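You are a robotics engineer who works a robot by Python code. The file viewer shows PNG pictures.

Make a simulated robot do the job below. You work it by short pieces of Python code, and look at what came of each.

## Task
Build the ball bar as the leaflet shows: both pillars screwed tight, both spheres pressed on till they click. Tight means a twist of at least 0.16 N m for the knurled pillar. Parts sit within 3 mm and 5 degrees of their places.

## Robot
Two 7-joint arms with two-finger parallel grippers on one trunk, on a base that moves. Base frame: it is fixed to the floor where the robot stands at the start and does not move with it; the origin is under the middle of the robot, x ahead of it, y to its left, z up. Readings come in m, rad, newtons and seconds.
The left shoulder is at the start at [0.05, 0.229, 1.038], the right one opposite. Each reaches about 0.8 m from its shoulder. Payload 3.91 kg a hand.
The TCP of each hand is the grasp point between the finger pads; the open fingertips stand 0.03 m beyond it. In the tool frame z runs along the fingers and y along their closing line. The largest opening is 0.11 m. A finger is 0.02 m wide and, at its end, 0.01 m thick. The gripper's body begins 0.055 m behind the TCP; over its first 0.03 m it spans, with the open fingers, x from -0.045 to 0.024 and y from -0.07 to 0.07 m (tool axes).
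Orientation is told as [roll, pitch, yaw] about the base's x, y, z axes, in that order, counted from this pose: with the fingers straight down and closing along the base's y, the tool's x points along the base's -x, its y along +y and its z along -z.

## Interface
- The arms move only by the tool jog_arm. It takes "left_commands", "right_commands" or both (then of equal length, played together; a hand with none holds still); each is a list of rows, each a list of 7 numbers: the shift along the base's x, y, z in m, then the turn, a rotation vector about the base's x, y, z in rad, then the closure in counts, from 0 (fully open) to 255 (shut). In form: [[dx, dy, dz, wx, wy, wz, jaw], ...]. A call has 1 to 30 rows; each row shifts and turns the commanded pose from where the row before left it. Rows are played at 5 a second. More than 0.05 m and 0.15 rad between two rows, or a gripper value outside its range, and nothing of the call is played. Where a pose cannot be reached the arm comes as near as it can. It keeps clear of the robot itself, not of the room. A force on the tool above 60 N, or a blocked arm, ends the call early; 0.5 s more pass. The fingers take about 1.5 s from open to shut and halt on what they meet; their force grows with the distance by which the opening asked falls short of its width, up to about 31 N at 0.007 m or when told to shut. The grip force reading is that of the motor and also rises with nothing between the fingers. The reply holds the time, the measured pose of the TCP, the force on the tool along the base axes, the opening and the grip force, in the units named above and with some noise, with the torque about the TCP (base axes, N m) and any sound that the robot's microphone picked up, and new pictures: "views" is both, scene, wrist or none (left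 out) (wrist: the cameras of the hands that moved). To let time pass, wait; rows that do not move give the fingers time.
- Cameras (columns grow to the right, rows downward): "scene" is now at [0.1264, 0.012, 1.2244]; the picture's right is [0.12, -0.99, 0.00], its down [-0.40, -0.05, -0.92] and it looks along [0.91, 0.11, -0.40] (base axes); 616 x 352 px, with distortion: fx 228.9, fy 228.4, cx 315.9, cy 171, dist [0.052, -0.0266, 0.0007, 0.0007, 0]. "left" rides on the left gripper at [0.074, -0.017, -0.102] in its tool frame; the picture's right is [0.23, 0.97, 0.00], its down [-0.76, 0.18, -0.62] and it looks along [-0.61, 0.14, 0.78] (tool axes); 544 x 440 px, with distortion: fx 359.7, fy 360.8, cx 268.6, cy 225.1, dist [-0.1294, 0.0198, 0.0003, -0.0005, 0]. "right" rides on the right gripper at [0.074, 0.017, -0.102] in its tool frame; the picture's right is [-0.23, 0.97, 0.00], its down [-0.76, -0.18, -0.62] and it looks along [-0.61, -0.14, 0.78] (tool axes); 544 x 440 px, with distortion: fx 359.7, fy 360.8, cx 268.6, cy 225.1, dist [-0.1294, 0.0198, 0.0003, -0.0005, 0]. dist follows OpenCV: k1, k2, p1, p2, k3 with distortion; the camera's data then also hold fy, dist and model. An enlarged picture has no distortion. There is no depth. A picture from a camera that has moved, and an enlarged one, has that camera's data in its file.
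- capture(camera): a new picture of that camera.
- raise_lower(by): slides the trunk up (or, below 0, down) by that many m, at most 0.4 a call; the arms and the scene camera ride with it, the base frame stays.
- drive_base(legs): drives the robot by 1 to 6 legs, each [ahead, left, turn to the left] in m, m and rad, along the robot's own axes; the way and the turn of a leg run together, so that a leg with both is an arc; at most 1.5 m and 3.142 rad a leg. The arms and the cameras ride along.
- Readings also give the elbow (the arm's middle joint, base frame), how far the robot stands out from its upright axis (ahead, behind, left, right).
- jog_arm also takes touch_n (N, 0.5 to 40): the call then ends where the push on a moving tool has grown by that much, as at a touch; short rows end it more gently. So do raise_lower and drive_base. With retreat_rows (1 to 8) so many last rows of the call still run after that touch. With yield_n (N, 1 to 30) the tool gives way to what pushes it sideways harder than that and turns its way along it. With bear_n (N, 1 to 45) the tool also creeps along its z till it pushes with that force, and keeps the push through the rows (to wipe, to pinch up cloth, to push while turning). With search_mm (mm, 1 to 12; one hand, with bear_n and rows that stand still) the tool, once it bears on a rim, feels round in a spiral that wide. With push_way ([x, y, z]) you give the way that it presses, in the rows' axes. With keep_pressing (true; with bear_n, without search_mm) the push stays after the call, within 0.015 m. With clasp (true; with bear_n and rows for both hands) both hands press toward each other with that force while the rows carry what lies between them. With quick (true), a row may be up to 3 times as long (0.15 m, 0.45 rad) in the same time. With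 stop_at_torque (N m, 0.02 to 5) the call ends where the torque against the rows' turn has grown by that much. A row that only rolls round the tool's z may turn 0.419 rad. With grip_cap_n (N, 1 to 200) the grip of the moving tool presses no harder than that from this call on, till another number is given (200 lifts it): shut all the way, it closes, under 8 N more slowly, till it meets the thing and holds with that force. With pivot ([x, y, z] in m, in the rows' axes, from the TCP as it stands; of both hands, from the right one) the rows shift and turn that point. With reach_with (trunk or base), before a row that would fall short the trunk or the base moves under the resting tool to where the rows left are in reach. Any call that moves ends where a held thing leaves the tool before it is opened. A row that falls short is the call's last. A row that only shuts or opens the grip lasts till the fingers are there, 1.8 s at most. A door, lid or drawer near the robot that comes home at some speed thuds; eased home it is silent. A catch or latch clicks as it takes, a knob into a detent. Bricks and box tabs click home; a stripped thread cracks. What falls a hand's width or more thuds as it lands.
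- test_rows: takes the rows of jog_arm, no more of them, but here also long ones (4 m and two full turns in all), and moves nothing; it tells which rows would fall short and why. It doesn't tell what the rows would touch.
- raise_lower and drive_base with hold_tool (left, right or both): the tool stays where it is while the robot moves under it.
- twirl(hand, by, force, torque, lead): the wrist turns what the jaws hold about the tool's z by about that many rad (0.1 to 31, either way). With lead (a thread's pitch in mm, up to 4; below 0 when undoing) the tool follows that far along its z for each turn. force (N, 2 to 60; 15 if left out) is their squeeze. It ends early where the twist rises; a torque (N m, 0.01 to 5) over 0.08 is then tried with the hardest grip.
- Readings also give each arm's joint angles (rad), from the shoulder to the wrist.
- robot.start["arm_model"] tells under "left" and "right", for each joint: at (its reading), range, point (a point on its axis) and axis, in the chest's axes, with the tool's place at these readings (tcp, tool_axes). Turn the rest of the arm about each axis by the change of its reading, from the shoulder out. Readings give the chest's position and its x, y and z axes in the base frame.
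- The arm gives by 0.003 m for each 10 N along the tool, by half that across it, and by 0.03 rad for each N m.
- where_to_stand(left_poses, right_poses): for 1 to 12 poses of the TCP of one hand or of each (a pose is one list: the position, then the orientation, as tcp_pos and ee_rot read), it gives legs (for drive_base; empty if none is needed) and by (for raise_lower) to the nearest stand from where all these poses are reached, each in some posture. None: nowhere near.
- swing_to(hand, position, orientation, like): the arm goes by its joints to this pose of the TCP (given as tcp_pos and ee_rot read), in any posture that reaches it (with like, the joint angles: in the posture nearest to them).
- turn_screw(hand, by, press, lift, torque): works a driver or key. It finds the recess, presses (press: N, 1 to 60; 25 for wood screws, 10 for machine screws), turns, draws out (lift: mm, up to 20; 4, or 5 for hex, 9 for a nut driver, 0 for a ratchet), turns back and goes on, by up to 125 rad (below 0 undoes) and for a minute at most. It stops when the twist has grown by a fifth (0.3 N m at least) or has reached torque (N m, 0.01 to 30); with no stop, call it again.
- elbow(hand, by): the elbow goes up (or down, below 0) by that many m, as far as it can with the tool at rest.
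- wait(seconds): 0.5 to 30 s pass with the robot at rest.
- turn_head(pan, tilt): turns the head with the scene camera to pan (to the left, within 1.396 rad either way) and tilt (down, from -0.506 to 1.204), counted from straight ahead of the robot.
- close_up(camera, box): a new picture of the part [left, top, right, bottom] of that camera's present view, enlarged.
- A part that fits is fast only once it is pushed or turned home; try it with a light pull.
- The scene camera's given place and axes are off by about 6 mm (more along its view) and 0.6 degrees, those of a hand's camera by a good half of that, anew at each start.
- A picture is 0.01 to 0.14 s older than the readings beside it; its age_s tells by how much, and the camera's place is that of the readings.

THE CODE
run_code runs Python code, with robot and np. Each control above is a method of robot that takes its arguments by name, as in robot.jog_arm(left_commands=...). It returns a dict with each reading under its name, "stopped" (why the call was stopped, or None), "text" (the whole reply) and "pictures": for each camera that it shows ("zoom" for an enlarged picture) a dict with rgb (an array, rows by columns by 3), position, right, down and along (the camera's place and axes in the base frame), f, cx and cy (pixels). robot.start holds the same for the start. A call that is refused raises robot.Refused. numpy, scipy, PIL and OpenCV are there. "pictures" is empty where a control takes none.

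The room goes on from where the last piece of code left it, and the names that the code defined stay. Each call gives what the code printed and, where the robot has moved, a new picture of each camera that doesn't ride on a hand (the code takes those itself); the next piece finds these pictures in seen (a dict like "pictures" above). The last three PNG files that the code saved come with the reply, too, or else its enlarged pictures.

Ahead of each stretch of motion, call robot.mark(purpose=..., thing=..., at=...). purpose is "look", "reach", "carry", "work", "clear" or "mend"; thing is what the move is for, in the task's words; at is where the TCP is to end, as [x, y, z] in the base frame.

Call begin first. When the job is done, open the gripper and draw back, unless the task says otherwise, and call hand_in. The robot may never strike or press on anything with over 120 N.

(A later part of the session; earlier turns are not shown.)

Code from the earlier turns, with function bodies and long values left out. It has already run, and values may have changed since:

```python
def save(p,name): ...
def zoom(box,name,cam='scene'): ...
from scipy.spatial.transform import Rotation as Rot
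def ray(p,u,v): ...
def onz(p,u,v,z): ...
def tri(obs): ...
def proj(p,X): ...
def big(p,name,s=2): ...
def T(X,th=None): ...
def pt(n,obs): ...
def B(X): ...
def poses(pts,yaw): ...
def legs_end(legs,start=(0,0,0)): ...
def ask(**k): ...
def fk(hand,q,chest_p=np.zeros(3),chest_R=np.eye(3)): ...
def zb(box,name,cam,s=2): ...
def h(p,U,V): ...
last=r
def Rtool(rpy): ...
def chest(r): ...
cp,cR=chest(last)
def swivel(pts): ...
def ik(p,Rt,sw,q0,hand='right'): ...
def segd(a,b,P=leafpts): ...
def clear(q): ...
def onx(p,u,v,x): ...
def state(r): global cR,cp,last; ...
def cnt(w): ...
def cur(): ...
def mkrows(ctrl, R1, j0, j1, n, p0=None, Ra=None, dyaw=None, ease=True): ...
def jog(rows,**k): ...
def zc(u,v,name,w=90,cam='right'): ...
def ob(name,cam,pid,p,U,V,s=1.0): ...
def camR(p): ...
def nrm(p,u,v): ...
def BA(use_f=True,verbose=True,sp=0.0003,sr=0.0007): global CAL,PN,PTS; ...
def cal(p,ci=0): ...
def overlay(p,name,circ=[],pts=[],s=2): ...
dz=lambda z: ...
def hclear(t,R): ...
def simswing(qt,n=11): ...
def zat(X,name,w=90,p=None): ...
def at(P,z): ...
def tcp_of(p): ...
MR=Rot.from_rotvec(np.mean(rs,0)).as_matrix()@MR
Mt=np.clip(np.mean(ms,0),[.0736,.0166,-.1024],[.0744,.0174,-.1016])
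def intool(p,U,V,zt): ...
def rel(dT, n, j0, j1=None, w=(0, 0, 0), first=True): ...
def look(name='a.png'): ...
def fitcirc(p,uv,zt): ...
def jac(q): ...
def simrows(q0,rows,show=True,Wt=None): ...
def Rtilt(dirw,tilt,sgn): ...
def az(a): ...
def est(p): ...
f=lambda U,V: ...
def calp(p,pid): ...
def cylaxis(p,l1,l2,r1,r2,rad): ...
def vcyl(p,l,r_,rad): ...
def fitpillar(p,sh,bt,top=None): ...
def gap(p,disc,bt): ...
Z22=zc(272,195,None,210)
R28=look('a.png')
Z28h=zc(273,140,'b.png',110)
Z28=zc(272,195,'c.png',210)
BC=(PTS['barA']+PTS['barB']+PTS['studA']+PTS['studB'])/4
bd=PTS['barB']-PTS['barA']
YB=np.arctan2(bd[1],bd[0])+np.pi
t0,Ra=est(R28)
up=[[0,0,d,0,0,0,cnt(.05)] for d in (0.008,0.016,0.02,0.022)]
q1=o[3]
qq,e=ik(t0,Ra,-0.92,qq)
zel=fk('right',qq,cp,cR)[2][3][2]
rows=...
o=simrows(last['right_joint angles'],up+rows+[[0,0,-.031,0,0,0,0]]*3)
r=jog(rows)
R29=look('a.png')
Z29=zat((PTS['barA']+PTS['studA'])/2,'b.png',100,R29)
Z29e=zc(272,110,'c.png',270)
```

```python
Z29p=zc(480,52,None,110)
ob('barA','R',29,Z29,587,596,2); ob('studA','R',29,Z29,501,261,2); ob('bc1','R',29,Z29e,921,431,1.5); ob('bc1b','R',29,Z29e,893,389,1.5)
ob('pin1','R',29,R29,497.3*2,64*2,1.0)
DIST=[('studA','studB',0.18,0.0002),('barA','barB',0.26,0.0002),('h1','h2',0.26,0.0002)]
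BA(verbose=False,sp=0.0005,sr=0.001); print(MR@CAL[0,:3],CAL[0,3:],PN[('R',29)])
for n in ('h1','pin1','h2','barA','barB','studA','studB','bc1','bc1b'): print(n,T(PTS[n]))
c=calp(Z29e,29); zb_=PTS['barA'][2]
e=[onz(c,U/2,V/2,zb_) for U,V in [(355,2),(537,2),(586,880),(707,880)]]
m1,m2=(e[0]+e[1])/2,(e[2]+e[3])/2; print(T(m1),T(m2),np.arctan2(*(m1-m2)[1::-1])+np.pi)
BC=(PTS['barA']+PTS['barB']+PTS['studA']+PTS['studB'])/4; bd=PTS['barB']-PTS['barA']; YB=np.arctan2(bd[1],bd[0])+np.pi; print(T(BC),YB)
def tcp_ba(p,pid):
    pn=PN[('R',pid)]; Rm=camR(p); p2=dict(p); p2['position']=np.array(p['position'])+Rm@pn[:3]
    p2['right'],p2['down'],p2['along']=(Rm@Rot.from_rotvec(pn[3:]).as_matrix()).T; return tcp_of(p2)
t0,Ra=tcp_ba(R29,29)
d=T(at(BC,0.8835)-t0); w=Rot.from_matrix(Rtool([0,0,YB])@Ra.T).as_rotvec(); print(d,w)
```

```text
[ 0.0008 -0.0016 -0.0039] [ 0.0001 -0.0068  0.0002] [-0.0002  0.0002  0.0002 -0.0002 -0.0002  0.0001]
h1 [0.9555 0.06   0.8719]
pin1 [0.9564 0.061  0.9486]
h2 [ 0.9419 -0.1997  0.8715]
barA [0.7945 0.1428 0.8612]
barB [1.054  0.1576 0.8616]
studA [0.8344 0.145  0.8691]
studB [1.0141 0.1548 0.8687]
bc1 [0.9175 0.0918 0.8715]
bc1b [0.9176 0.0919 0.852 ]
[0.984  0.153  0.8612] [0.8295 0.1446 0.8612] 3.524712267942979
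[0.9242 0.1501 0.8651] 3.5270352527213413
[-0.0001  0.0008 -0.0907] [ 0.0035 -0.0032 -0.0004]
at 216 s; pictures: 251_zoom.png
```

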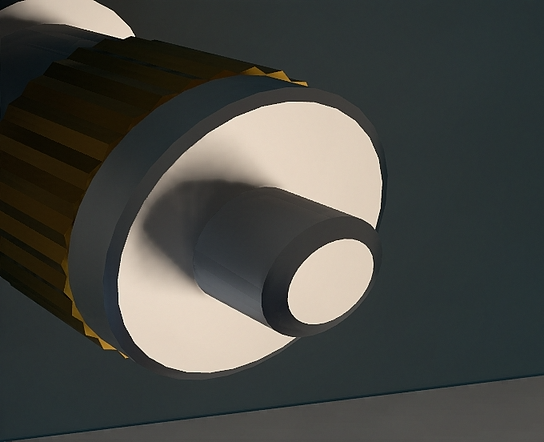

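```python
w[2]-=0.001
r=jog(rel(d+dz(0.012),6,cnt(.07),cnt(.042),w))
assert clear(np.array(r['right_joint angles'])).min()>0.09
r=jog(rel(dz(-0.012),3,cnt(.042),cnt(.038)),touch_n=5)
R30=look('a.png')
Z30c=zat(PTS['bc1'],'b.png',100,R30)
Z30e=zc(272,140,'c.png',346)
```

```text
t 217.4 stop None | tcpT [0.9254 0.1503 0.8969] rot [-0.001, 0.001, -2.757] F [-0.7, 1.4, -0.8] M [0.04, -0.02, 0.01] w 0.0426 0.0
   q [ 1.124  1.103 -1.595  0.81  -1.415  1.124  0.855] sw -1.25 elbowT [ 0.7431 -0.0514  1.2122] clear [0.112 0.132 0.322] chest z 1.2803
   extra {"right joints allow a turn about the tool's z of": [2.094, -3.84]}
t 218.3 stop None | tcpT [0.9271 0.1504 0.8845] rot [-0.001, 0.001, -2.757] F [0.1, 0.1, 0.3] M [-0.02, 0.02, -0.01] w 0.0397 0.1
   q [ 1.098  1.075 -1.59   0.759 -1.398  1.107  0.829] sw -1.23 elbowT [ 0.7385 -0.0466  1.2062] clear [0.106 0.125 0.325] chest z 1.2803
   extra {"right joints allow a turn about the tool's z of": [2.094, -3.84]}
cam tcp [0.9256 0.149  0.8833] [-0.0034  0.0009 -2.7584] fk [0.9272 0.1495 0.8844]
at 218 s; pictures: scene, a.png, b.png, c.png
```

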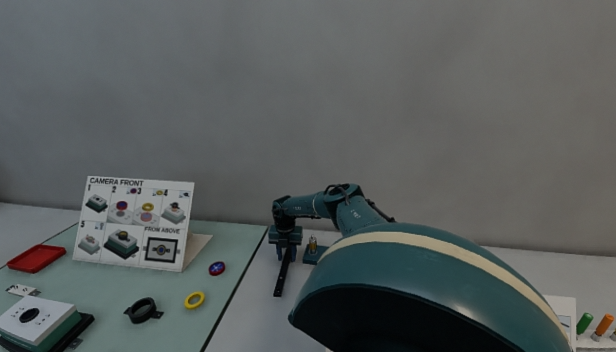

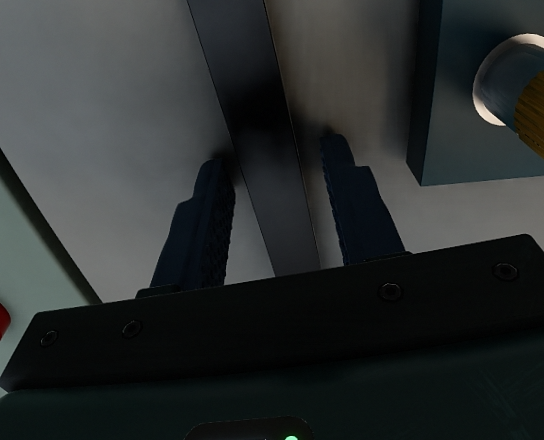

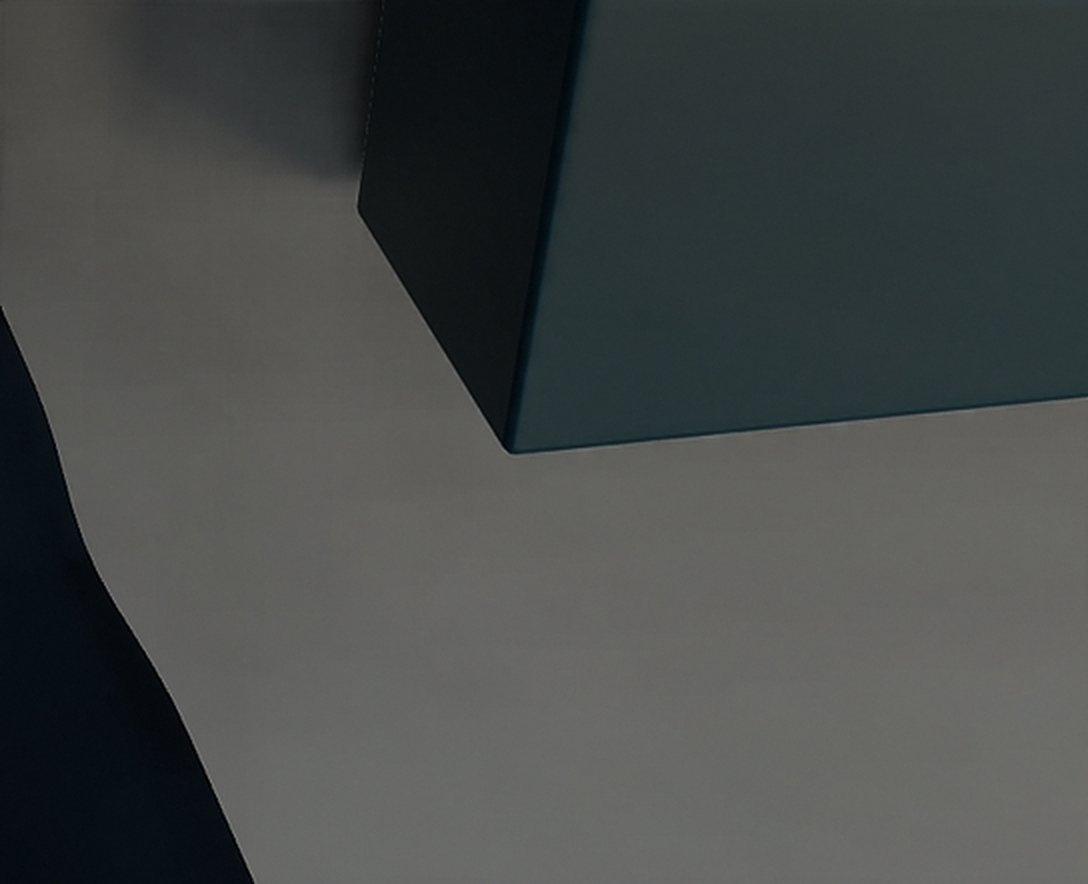

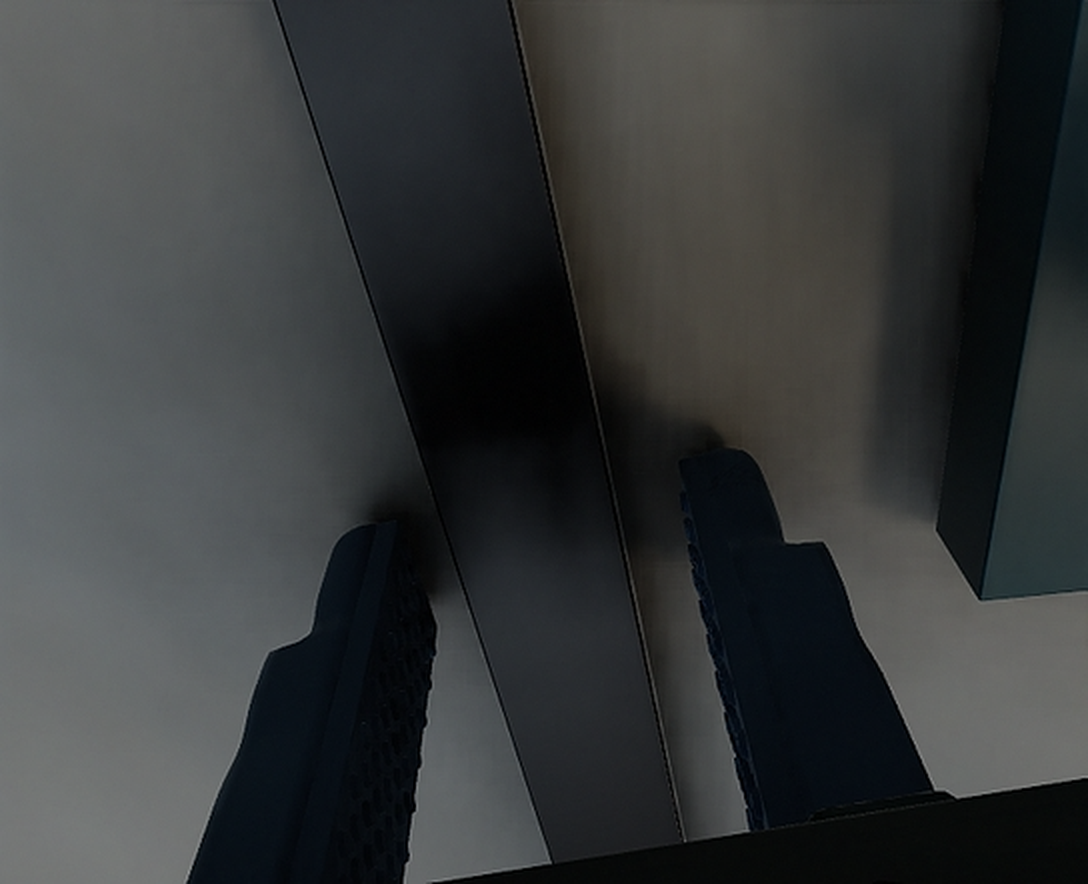

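```python
ob('bc1','R',30,Z30c,510,455,3); ob('bc1b','R',30,Z30c,357,209,3)
BA(verbose=False,sp=0.0005,sr=0.001); print(PN[('R',30)])
t0,Ra=tcp_ba(R30,30)
BC=at((PTS['barA']+PTS['barB']+PTS['studA']+PTS['studB'])/4,0.8615)
bar_t=Ra.T@(BC-t0); print('bar centre in tool',bar_t)
e=[intool(Z30e,U,V,bar_t[2]) for U,V in [(273,2),(515,2),(552,862),(686,841)]]; print(np.array(e))
r=jog([[0,0,0,0,0,0,255]]*2)
assert 0.020<r['right_gripper_width']<0.026
R31=look(None); Z31c=zb([0,0,1,1],None,'right') if False else zat(PTS['bc1'],None,100,R30)
MID=(PTS['h1']+PTS['h2'])/2; ax=PTS['h1']-PTS['h2']; YP=np.arctan2(ax[1],ax[0])+np.pi; print(T(MID),YP-2*np.pi)
Rp=Rtool([0,0,YP]); tp=at(MID-Rp@np.array([bar_t[0],0,0]),0.990)
up=[[0,0,d_,0,0,0,255] for d_ in (0.003,0.006,0.010,0.013,0.015,0.015,0.015,0.013,0.011)]
rows=up+mkrows([t0+dz(0.135),at((t0+tp)/2,1.01),tp+dz(0.015),tp],Rp,255,255,21,p0=t0+dz(.101),Ra=Ra)
o=simrows(last['right_joint angles'],rows,False); print(np.min([clear(x) for x in o],0),o[-1],robot.test_rows(right_commands=rows)['text'])
robot.mark(purpose='carry',thing='bar',at=[float(v) for v in at(tp,0.964)])
r=jog(rows)
R32=look('a.png')
Z32e=zc(272,140,'b.png',346)
Z32s=zc(325,232,'c.png',100,'scene')
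```

```text
[ 0.0004 -0.     -0.0001  0.      0.0002  0.    ]
bar centre in tool [-0.0013 -0.0016  0.0218]
[[ 0.0725 -0.0129  0.0218]
 [ 0.0668  0.0112  0.0218]
 [-0.0579 -0.0129  0.0218]
 [-0.0581  0.0111  0.0218]]
t 219.3 stop None | tcpT [0.9271 0.1506 0.8846] rot [-0.003, 0.001, -2.757] F [0.6, 0.9, 0.2] M [0.0, 0.0, 0.01] w 0.0234 31.1
   q [ 1.098  1.075 -1.59   0.761 -1.398  1.107  0.829] sw -1.23 elbowT [ 0.7385 -0.0466  1.2062] clear [0.106 0.125 0.324] chest z 1.2803
   extra {'left_mean force': [-0.18, -0.08, -0.09], 'right_mean force': [-0.05, 0.5, 0.29], "right joints allow a turn about the tool's z of": [2.094, -3.84]}
cam tcp [0.9256 0.1492 0.8834] [-0.0042  0.0009 -2.7582] fk [0.9265 0.1498 0.8843]
[ 0.9487 -0.0697  0.8717] -1.2944721458794932
[0.108 0.127 0.292] [ 1.2626  1.7494 -1.6879  1.2567 -1.3791  1.1897 -0.8149] every row is in reach
t 225.8 stop None | tcpT [ 0.9471 -0.0665  0.9904] rot [0.003, 0.003, -1.294] F [-0.4, 0.2, -1.2] M [-0.02, 0.06, -0.01] w 0.0234 30.9
   q [ 1.272  1.756 -1.698  1.267 -1.382  1.185 -0.808] sw -1.19 elbowT [ 0.7234 -0.232   1.287 ] clear [0.169 0.185 0.298] chest z 1.2803
   extra {"right joints allow a turn about the tool's z of": [3.84, -2.094]}
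cam tcp [ 0.948  -0.0682  0.9903] [ 0.0011  0.0035 -1.2941] fk [ 0.9482 -0.068   0.9903]
at 226 s; pictures: scene, a.png, b.png, c.png
```

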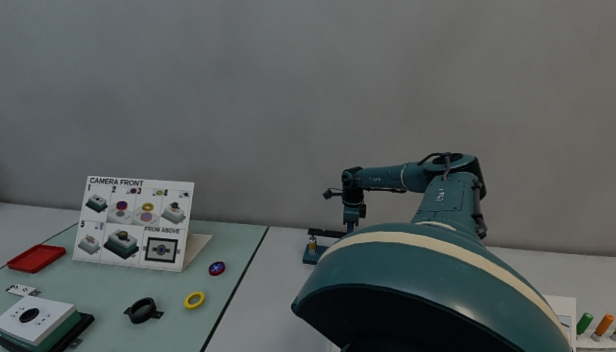

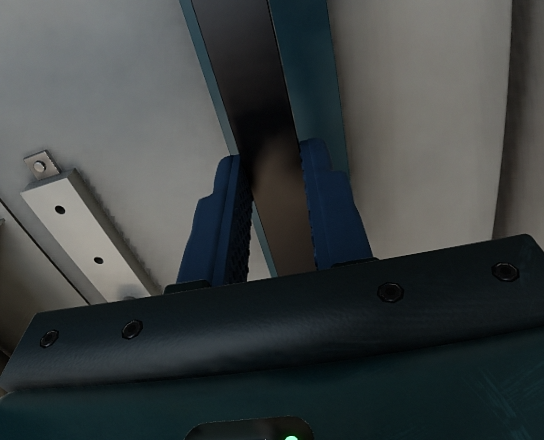

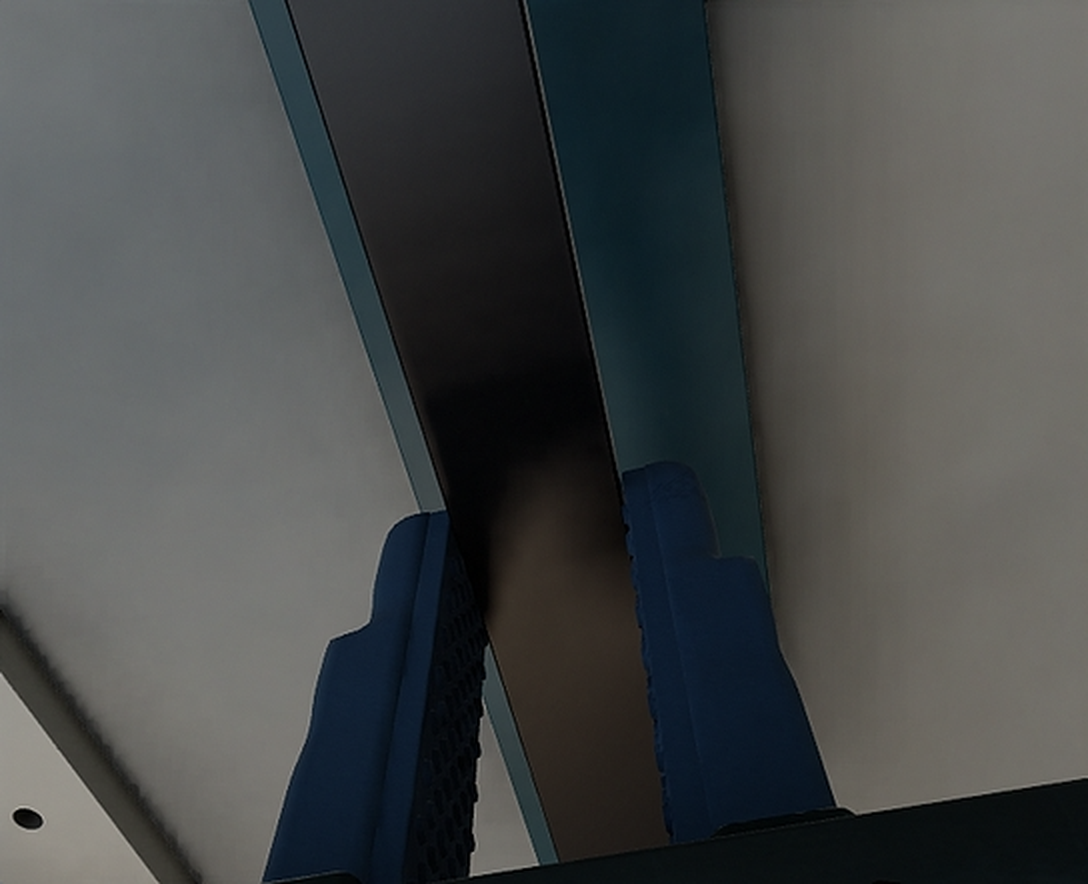

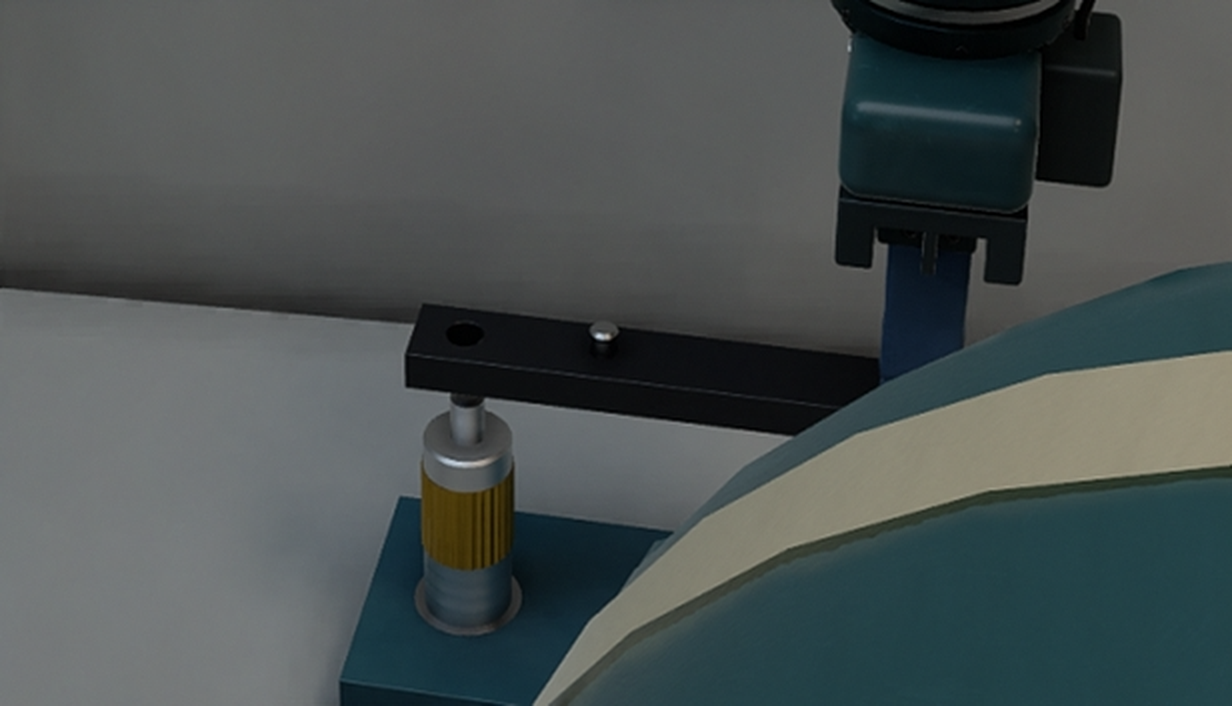

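```python
def edgepts(p,a,b,half=4,chan=None,n=30):
    im=p['rgb'].astype(float); out=[]
    for s in np.linspace(0.03,0.97,n):
        u=(a[0]+(b[0]-a[0])*s)/2; v=int((a[1]+(b[1]-a[1])*s)/2); u0=int(round(u))-half
        row=im[v,u0:u0+2*half+1]; A,Bc=row[:2].mean(0),row[-2:].mean(0); dv=Bc-A
        if chan is not None: dv=np.array(chan,float)
        f=((row-A)@dv)/((Bc-A)@dv); out.append((u0+np.sum(1-np.clip(f,-.3,1.3)),v+0.5))
    return np.array(out)
def line_t(p,pts,zt):
    P=np.array([intool(p,u*2,v*2,zt) for u,v in pts]); k=np.polyfit(P[:,0],P[:,1],1); return k,np.std(P[:,1]-np.polyval(k,P[:,0]))
def line_w(p,pts,z,pid):
    c=calp(p,pid); P=np.array([T(onz(c,u,v,z)) for u,v in pts]); k=np.polyfit(P[:,1]-T(MID)[1],P[:,0],1); return k
ob('boltL','R',32,R32,39.3*2,168.5*2,0.7); ob('rh1','R',32,R32,60*2,210*2,0.7); ob('rackd','R',32,R32,21*2,195*2,0.7)
BA(verbose=False,sp=0.0005,sr=0.001); print(PN[('R',32)])
tl=[-1,0.3,0.7]
bl=np.vstack([edgepts(Z32e,(249,2),(421,510),chan=tl),edgepts(Z32e,(487,705),(540,864),chan=tl,n=10)])
br=edgepts(Z32e,(706,2),(769,590),chan=tl)
al_=np.vstack([edgepts(Z32e,(286,2),(446,508)),edgepts(Z32e,(492,655),(559,862),n=12)])
ar=edgepts(Z32e,(527,2),(622,468),chan=tl)
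t0,Ra=tcp_ba(R32,32); zb_=t0[2]-0.0218
print('tool',line_t(Z32e,al_,0.0218),line_t(Z32e,ar,0.0318),line_t(Z32e,bl,t0[2]-.8715),line_t(Z32e,br,t0[2]-.8715))
kb=[line_w(Z32e,x,0.8715,32) for x in (bl,br)]; ka_=[line_w(Z32e,al_,zb_,32),line_w(Z32e,ar,zb_-.01,32)]
print('base',kb,np.mean(kb,0)); print('bar',ka_,np.mean(ka_,0))
print('by model: bar',T(t0+Ra@np.array([bar_t[0],0,0.0318])),T(Ra[:,0]),'pins',T(MID),T(ax)/np.linalg.norm(ax))
```

```text
[-0.0004 -0.0005 -0.0004  0.0005 -0.0008  0.0003]
tool (array([ 0.0019, -0.0117]), np.float64(7.006725874949075e-05)) (array([-0.0001,  0.0122]), np.float64(2.787467620941626e-05)) (array([ 0.0005, -0.0388]), np.float64(0.00012635253020467236)) (array([-0.0004,  0.0411]), np.float64(5.799175389541194e-05))
base [array([0.0521, 0.9088]), array([0.0527, 0.9889])] [0.0524 0.9488]
bar [array([0.0537, 0.9359]), array([0.0525, 0.9598])] [0.0531 0.9479]
by model: bar [ 0.9477 -0.0686  0.9585] [0.0526 0.9986 0.0042] pins [ 0.9487 -0.0697  0.8717] [0.0522 0.9986 0.0013]
at 226 s; pictures: none, as the robot has not moved
```

```python
r=jog(rel([0.0009,-0.0007,-0.009],3,255))
R33=look(None)
Z33e=zc(272,140,'b.png',346)
Z33s=zc(325,232,'c.png',100,'scene')
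def base_in_tool(p,zt,y0=0.0):
    c=CAL[0]; Rm=MR@Rot.from_rotvec(c[3:]).as_matrix(); o=Mt+MR@c[:3]
    def px(X): d=Rm.T@(np.array(X)-o); return (2*(p['f']*d[0]/d[2]+p['cx']),2*(p['f']*d[1]/d[2]+p['cy']))
    out=[]
    for y,xa,xb in ((-0.04,0.06,-0.03),(0.04,0.04,-0.06)):
        k=[0,y+y0]
        for half in (7,4):
            k=line_t(p,edgepts(p,px([xa,np.polyval(k,xa),zt]),px([xb,np.polyval(k,xb),zt]),half=half,chan=tl),zt)[0]
        out.append(k)
    return np.array(out)
t0,Ra=est(R33); k=base_in_tool(Z33e,t0[2]-.8715); print(k,k.mean(0),T(Ra[:,2]))
```

```text
t 226.7 stop None | tcpT [ 0.9497 -0.0679  0.9814] rot [0.003, 0.003, -1.294] F [-0.4, 0.6, -1.3] M [0.0, 0.01, 0.05] w 0.0234 30.8
   q [ 1.26   1.738 -1.721  1.246 -1.361  1.154 -0.822] sw -1.16 elbowT [ 0.7241 -0.2304  1.2888] clear [0.167 0.185 0.299] chest z 1.2803
   extra {"right joints allow a turn about the tool's z of": [3.84, -2.094]}
cam tcp [ 0.9484 -0.0673  0.9799] [ 0.0014  0.0047 -1.2958] fk [ 0.9496 -0.0674  0.9804]
[[ 0.0036 -0.0403]
 [-0.002   0.0398]] [ 0.0008 -0.0003] [ 0.0024  0.0037 -1.    ]
at 227 s; pictures: scene, b.png, c.png
```

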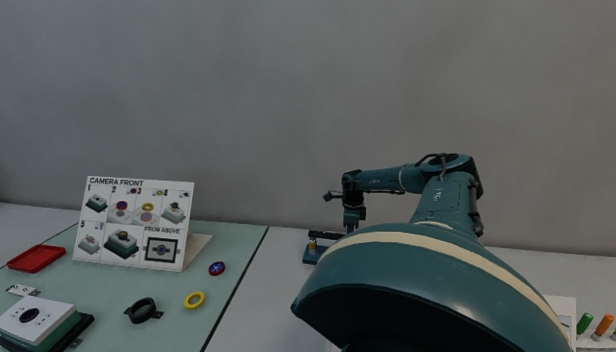

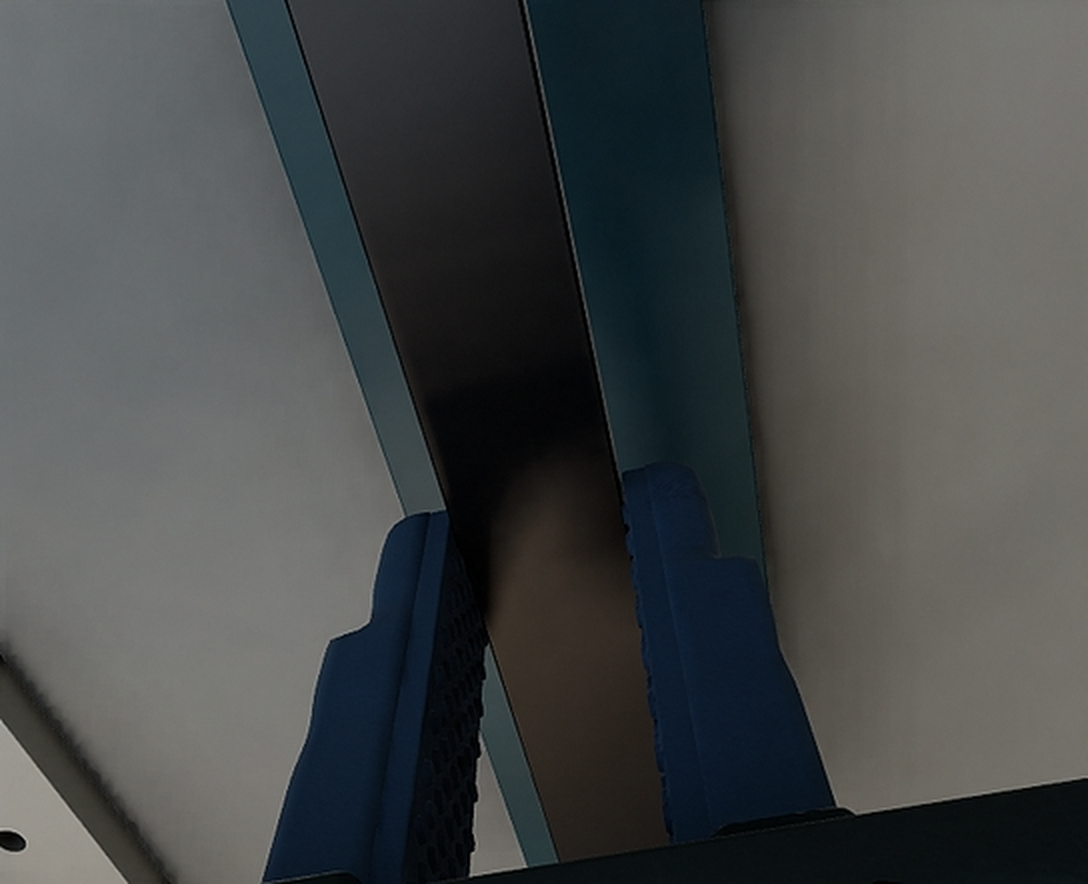

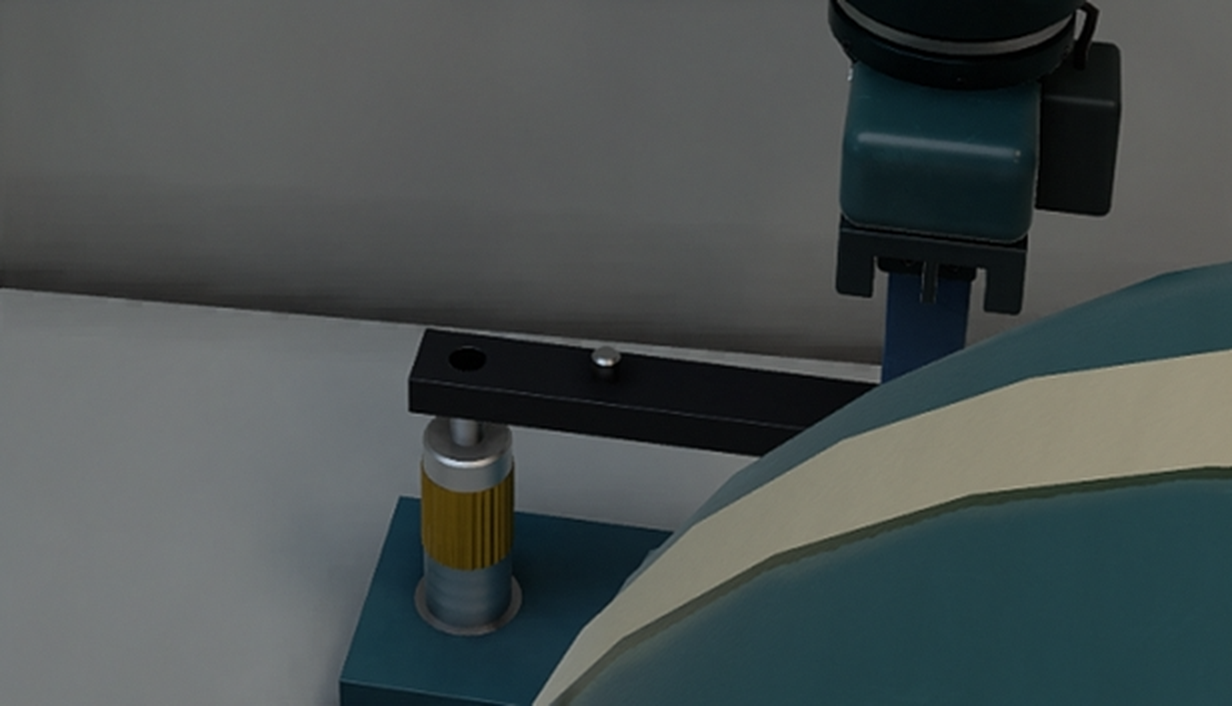

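```python
rows=[list(map(float,B([-0.0003,0,-0.001])))+[0,0,0,255]]+[[0,0,-0.0015,0,0,0,255]]*14
r=jog(rows,touch_n=6)
R34=look(None)
Z34e=zc(272,140,'b.png',346)
Z34s=zc(325,232,'c.png',100,'scene')
```

```text
t 229.9 stop stopped in row 14 (right hand): the force on the tool changed by as much as was asked; the commanded pose now lies on the row's line, as far along as the tool got | tcpT [ 0.9499 -0.0658  0.9676] rot [0.003, 0.002, -1.294] F [0.4, 0.3, -0.2] M [-0.05, -0.02, 0.06] w 0.0234 31.0
   q [ 1.236  1.716 -1.751  1.227 -1.335  1.108 -0.829] sw -1.11 elbowT [ 0.7273 -0.2232  1.2863] clear [0.166 0.183 0.299] chest z 1.2802
   extra {"right joints allow a turn about the tool's z of": [3.84, -2.094], 'stopped in row 14 (right hand)': "the force on the tool changed by as much as was asked; the commanded pose now lies on the row's line, as far along as the tool got"}
cam tcp [ 0.9481 -0.0685  0.9669] [ 0.0018  0.0006 -1.2944] fk [ 0.9492 -0.0677  0.966 ]
at 230 s; pictures: scene, b.png, c.png
```

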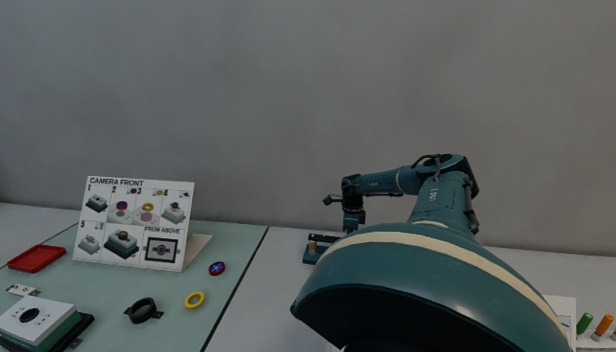

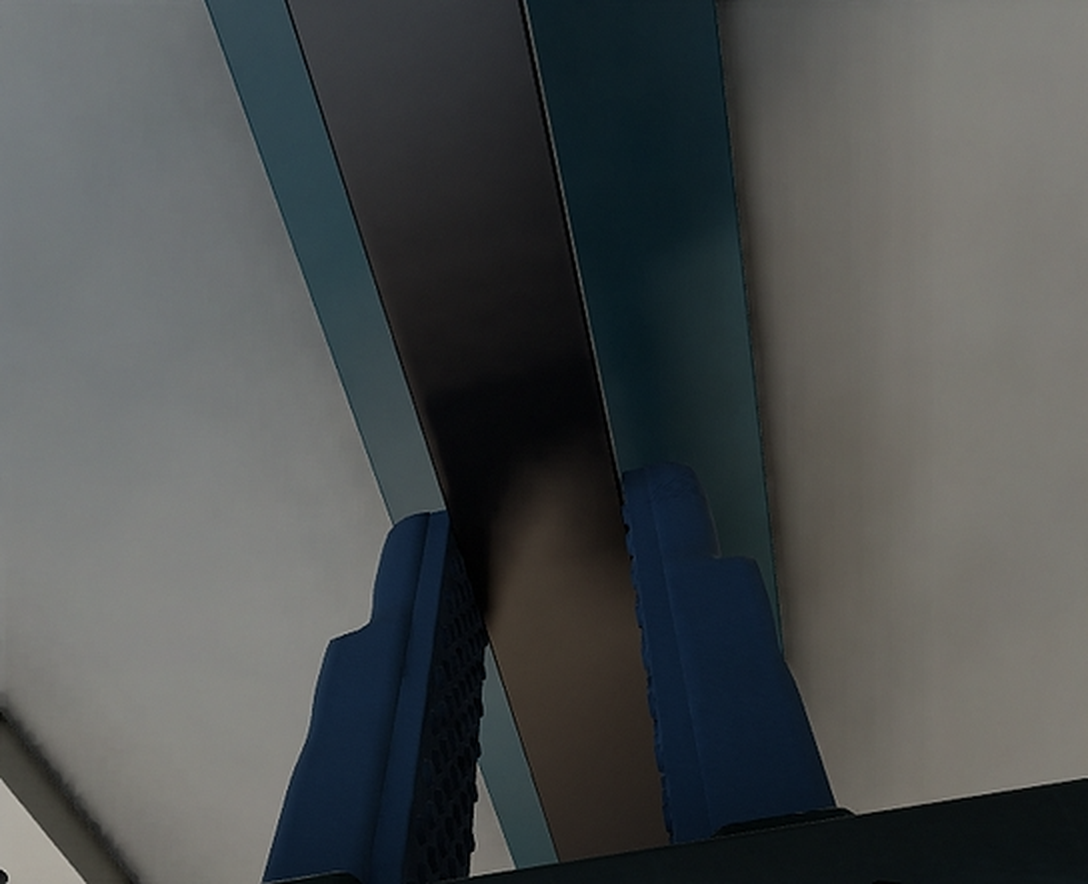

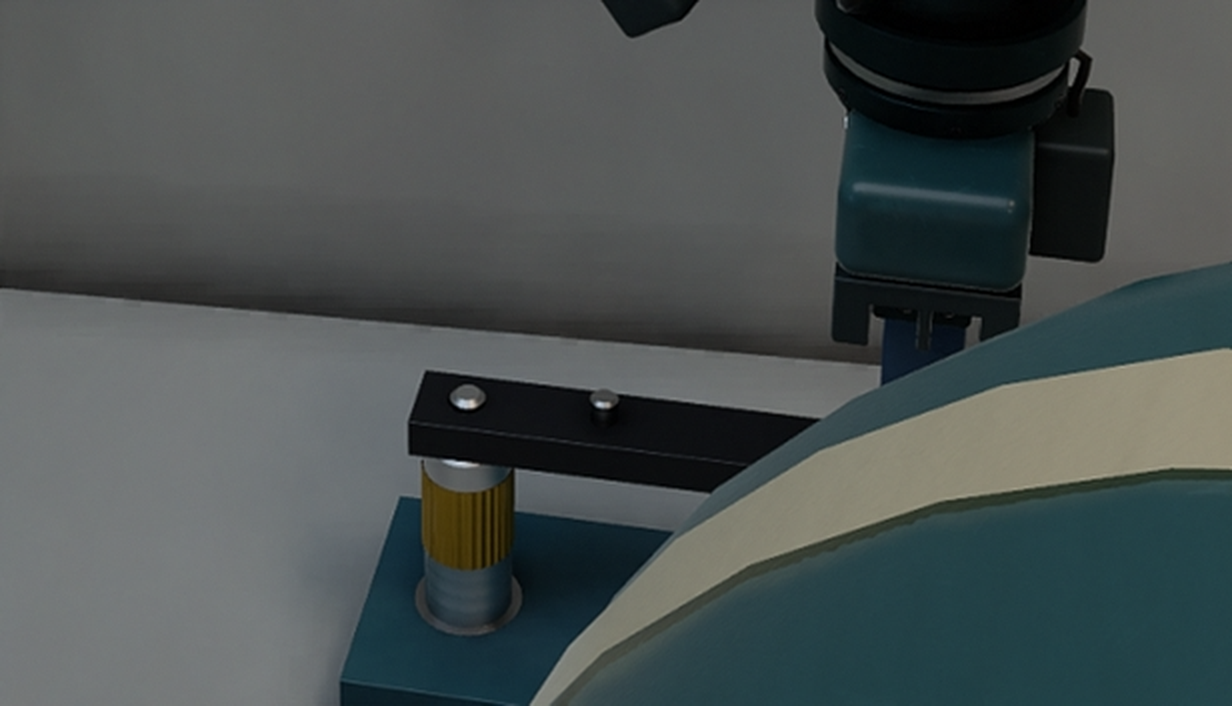

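```python
robot.mark(purpose='work',thing='bar, pressed home on the pillars',at=[float(v) for v in at(tp,0.965)])
r=jog([[0,0,0,0,0,0,255]]*5,bear_n=12)
R35=look(None)
Z35s=zc(325,232,'c.png',100,'scene')
```

```text
t 231.1 stop None | tcpT [ 0.9498 -0.0658  0.9675] rot [0.003, 0.002, -1.294] F [0.9, -2.3, 11.7] M [-0.16, 0.1, 0.13] w 0.0234 31.0
   q [ 1.234  1.71  -1.751  1.22  -1.33   1.107 -0.834] sw -1.11 elbowT [ 0.7296 -0.225   1.286 ] clear [0.167 0.183 0.298] chest z 1.2808
   extra {'left_mean force': [0.03, -0.39, -0.22], 'right_mean force': [1.08, -1.09, 8.27], "right joints allow a turn about the tool's z of": [3.84, -2.094]}
cam tcp [ 0.948  -0.0684  0.9669] [ 0.0015  0.0006 -1.2945] fk [ 0.9483 -0.0661  0.9666]
at 231 s; pictures: scene, c.png
```

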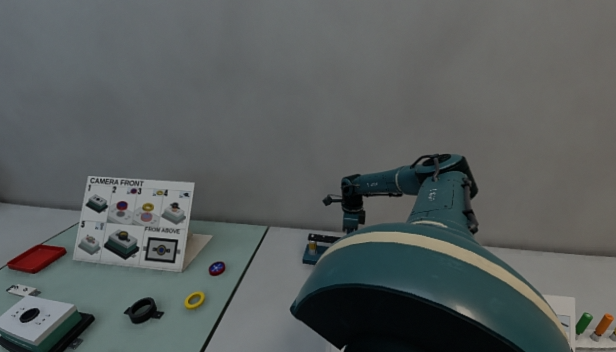

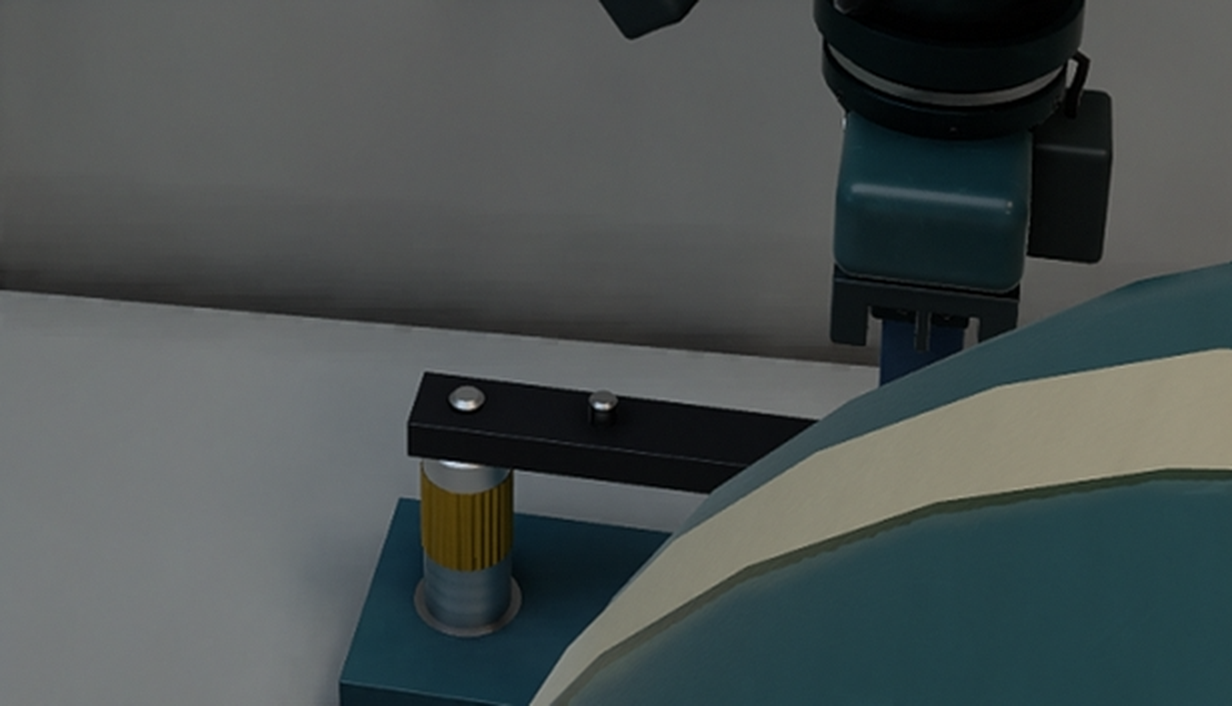

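```python
t0,Ra=est(R35)
S1=PTS['s1'].copy(); print(T(S1))
YS=YP-2*np.pi
up=[[0,0,0.003,0,0,0,255],[0,0,0,0,0,0,cnt(.045)]]+[[0,0,d_,0,0,0,cnt(.055)] for d_ in (0.008,0.012,0.014)]
rows=mkrows([t0+dz(0.05),B([.84,-.19,1.01]),B([.79,-.215,0.985])],Rtool([0,0,YS]),cnt(.055),cnt(.055),11,p0=t0+dz(.034),Ra=Ra)
o=simrows(last['right_joint angles'],up+rows)
qq=o[-1]
for sw in (-0.8,-0.7,-0.6,-0.5,-0.4):
    qq,e=ik(B([.79,-.215,0.985]),Rtool([0,0,YS]),sw,qq); 
    o2=simrows(qq,[list((at(S1,0.95)-B([.79,-.215,0.985]))/3)+[0,0,0,0]]*3+[[0,0,-.025,0,0,0,0]]*2,False)
    o3=simrows(qq,[list((at(PTS['s2'],0.95)-B([.79,-.215,0.985]))/3)+[0,0,0,0]]*3+[[0,0,-.025,0,0,0,0]]*2,False)
    print(sw,np.round(qq,2),round(fk('right',qq,cp,cR)[2][3][2],3),np.round(o2[-1],2),clear(o2[-1]),np.round(o3[-1],2),clear(o3[-1]))
```

```text
[ 0.7515 -0.2255  0.8921]
[ 0.9483 -0.0661  0.9696] [ 1.24  1.71 -1.74  1.22 -1.34  1.12 -0.83] sw -1.12 ez 1.286 [0.167 0.184 0.298] 0.238 err 0.0000
[ 0.9483 -0.0661  0.9696] [ 1.24  1.71 -1.74  1.22 -1.34  1.12 -0.83] sw -1.12 ez 1.286 [0.167 0.184 0.298] 0.238 err 0.0000
[ 0.9483 -0.0661  0.9776] [ 1.25  1.73 -1.72  1.24 -1.35  1.14 -0.83] sw -1.14 ez 1.288 [0.168 0.185 0.298] 0.236 err 0.0000
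[ 0.9483 -0.0661  0.9896] [ 1.26  1.74 -1.69  1.25 -1.37  1.18 -0.82] sw -1.18 ez 1.290 [0.169 0.186 0.298] 0.233 err 0.0000
[ 0.9483 -0.0661  1.0036] [ 1.27  1.76 -1.66  1.27 -1.39  1.22 -0.81] sw -1.22 ez 1.291 [0.171 0.187 0.298] 0.23 err 0.0000
[ 0.9473 -0.0673  1.0062] [ 1.27  1.77 -1.65  1.28 -1.4   1.23 -0.81] sw -1.23 ez 1.292 [0.171 0.187 0.297] 0.229 err 0.0000
[ 0.9428 -0.0723  1.0088] [ 1.27  1.79 -1.65  1.31 -1.4   1.23 -0.8 ] sw -1.23 ez 1.295 [0.173 0.188 0.293] 0.224 err 0.0000
[ 0.9334 -0.0826  1.011 ] [ 1.27  1.84 -1.65  1.36 -1.41  1.23 -0.79] sw -1.23 ez 1.299 [0.177 0.189 0.283] 0.215 err 0.0000
[ 0.9184 -0.0987  1.0121] [ 1.26  1.91 -1.66  1.45 -1.41  1.21 -0.78] sw -1.21 ez 1.305 [0.182 0.19  0.268] 0.2 err 0.0000
[ 0.8987 -0.1194  1.0117] [ 1.26  2.   -1.68  1.55 -1.42  1.18 -0.77] sw -1.19 ez 1.313 [0.19  0.188 0.249] 0.18 err 0.0000
[ 0.876  -0.1423  1.0097] [ 1.25  2.09 -1.71  1.64 -1.43  1.14 -0.77] sw -1.16 ez 1.322 [0.198 0.183 0.226] 0.158 err 0.0000
[ 0.8526 -0.1648  1.0063] [ 1.24  2.18 -1.75  1.73 -1.44  1.1  -0.78] sw -1.13 ez 1.330 [0.208 0.174 0.203] 0.136 err 0.0000
[ 0.8307 -0.1844  1.0017] [ 1.24  2.26 -1.79  1.81 -1.46  1.06 -0.79] sw -1.09 ez 1.336 [0.217 0.164 0.181] 0.116 err 0.0000
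[ 0.8124 -0.1992  0.9965] [ 1.24  2.32 -1.83  1.86 -1.48  1.02 -0.79] sw -1.07 ez 1.341 [0.224 0.152 0.162] 0.101 err 0.0000
[ 0.7985 -0.2088  0.9915] [ 1.23  2.36 -1.86  1.9  -1.5   0.99 -0.8 ] sw -1.05 ez 1.344 [0.23  0.143 0.149] 0.091 err 0.0000
[ 0.7894 -0.214   0.9874] [ 1.23  2.38 -1.89  1.93 -1.51  0.97 -0.79] sw -1.03 ez 1.345 [0.232 0.135 0.14 ] 0.084 err 0.0000
-0.8 [ 0.99  2.32 -1.85  1.92 -1.37  0.78 -0.83] 1.385 [ 1.03  2.17 -2.16  1.91 -1.58  0.5  -0.64] [0.224 0.084 0.105] [ 1.16  2.29 -2.28  1.81 -1.44  0.53 -0.95] [0.228 0.075 0.105]
-0.7 [ 0.87  2.3  -1.83  1.92 -1.29  0.7  -0.86] 1.401 [ 0.87  2.11 -2.11  1.91 -1.5   0.39 -0.65] [0.228 0.088 0.105] [ 1.05  2.24 -2.27  1.81 -1.34  0.44 -0.99] [0.231 0.08  0.105]
-0.6 [ 0.75  2.28 -1.8   1.92 -1.2   0.62 -0.9 ] 1.415 [ 0.7   2.07 -2.03  1.91 -1.39  0.29 -0.69] [0.23  0.091 0.105] [ 0.95  2.19 -2.25  1.81 -1.22  0.36 -1.05] [0.233 0.084 0.105]
-0.5 [ 0.63  2.26 -1.76  1.92 -1.09  0.54 -0.96] 1.427 [ 0.53  2.03 -1.94  1.91 -1.24  0.2  -0.78] [0.23  0.093 0.105] [ 0.85  2.14 -2.23  1.81 -1.09  0.3  -1.13] [0.233 0.087 0.105]
-0.4 [ 0.5   2.25 -1.72  1.92 -0.96  0.47 -1.05] 1.437 [ 0.39  2.01 -1.86  1.91 -1.05  0.15 -0.93] [0.23  0.095 0.105] [ 0.77  2.11 -2.2   1.81 -0.94  0.25 -1.24] [0.233 0.089 0.105]
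at 231 s; pictures: none, as the robot has not moved
```

```python
robot.mark(purpose='clear',thing='bar',at=[float(v) for v in t0+dz(.034)])
r=jog(up)
robot.mark(purpose='reach',thing='first sphere',at=[float(v) for v in at(S1,0.90)])
r=jog(rows)
r=robot.elbow(hand='right',by=float(1.421-fk('right',np.array(last['right_joint angles']),cp,cR)[2][3][2])); state(r)
R36=look(None); t0,Ra=est(R36)
rows=mkrows([at(S1,0.975),at(S1,0.945)],Rtool([0,0,YS]),cnt(.055),cnt(.052),6,p0=t0,Ra=Ra)
o=simrows(last['right_joint angles'],rows+[[0,0,-.045,0,0,0,0]],False); print(clear(o[-1])); assert clear(o[-1]).min()>0.086
r=jog(rows)
R37=look('a.png')
Z37=zat(S1-dz(.005),'b.png',130,R37)
```

```text
t 232.7 stop None | tcpT [ 0.949  -0.0663  1.0002] rot [0.003, -0.001, -1.296] F [0.3, -0.1, 0.3] M [0.02, 0.02, 0.0] w 0.0555 0.0
   q [ 1.248  1.761 -1.655  1.271 -1.386  1.206 -0.808] sw -1.21 elbowT [ 0.7211 -0.2365  1.2935] clear [0.17  0.187 0.299] chest z 1.2798
   extra {"right joints allow a turn about the tool's z of": [3.84, -2.094]}
t 235.3 stop None | tcpT [ 0.7882 -0.2126  0.9818] rot [0.002, 0.002, -1.293] F [0.3, -0.5, 0.3] M [-0.02, 0.04, 0.0] w 0.0555 0.0
   q [ 1.215  2.374 -1.906  1.936 -1.518  0.935 -0.782] sw -1.00 elbowT [ 0.595  -0.363   1.3477] clear [0.232 0.132 0.138] chest z 1.2799
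   extra {"right joints allow a turn about the tool's z of": [3.84, -2.094]}
t 236.8 stop None | tcpT [ 0.789  -0.2133  0.9824] rot [0.002, 0.002, -1.293] F [1.1, 0.1, 0.1] M [0.0, 0.01, 0.01] w 0.0555 0.1
   q [ 0.74   2.276 -1.801  1.932 -1.206  0.597 -0.89 ] sw -0.58 elbowT [ 0.6376 -0.3024  1.4151] clear [0.251 0.145 0.139] chest z 1.2798
cam tcp [ 0.7883 -0.2163  0.9823] [ 0.0005  0.0014 -1.2921] fk [ 0.789  -0.2135  0.9805]
[0.227 0.092 0.106]
t 238.3 stop None | tcpT [ 0.7519 -0.2232  0.9467] rot [0.002, 0.0, -1.295] F [-0.1, -0.1, -0.6] M [0.0, -0.05, -0.02] w 0.052 0.1
   q [ 0.681  2.222 -1.927  2.002 -1.328  0.394 -0.773] sw -0.42 elbowT [ 0.6524 -0.294   1.4092] clear [0.247 0.101 0.102] chest z 1.2798
   extra {"right joints allow a turn about the tool's z of": [5.934, -2.269]}
cam tcp [ 0.7509 -0.2245  0.9459] [ 0.0024  0.0003 -1.2955] fk [ 0.7522 -0.2246  0.9449]
at 238 s; pictures: scene, a.png, b.png
```

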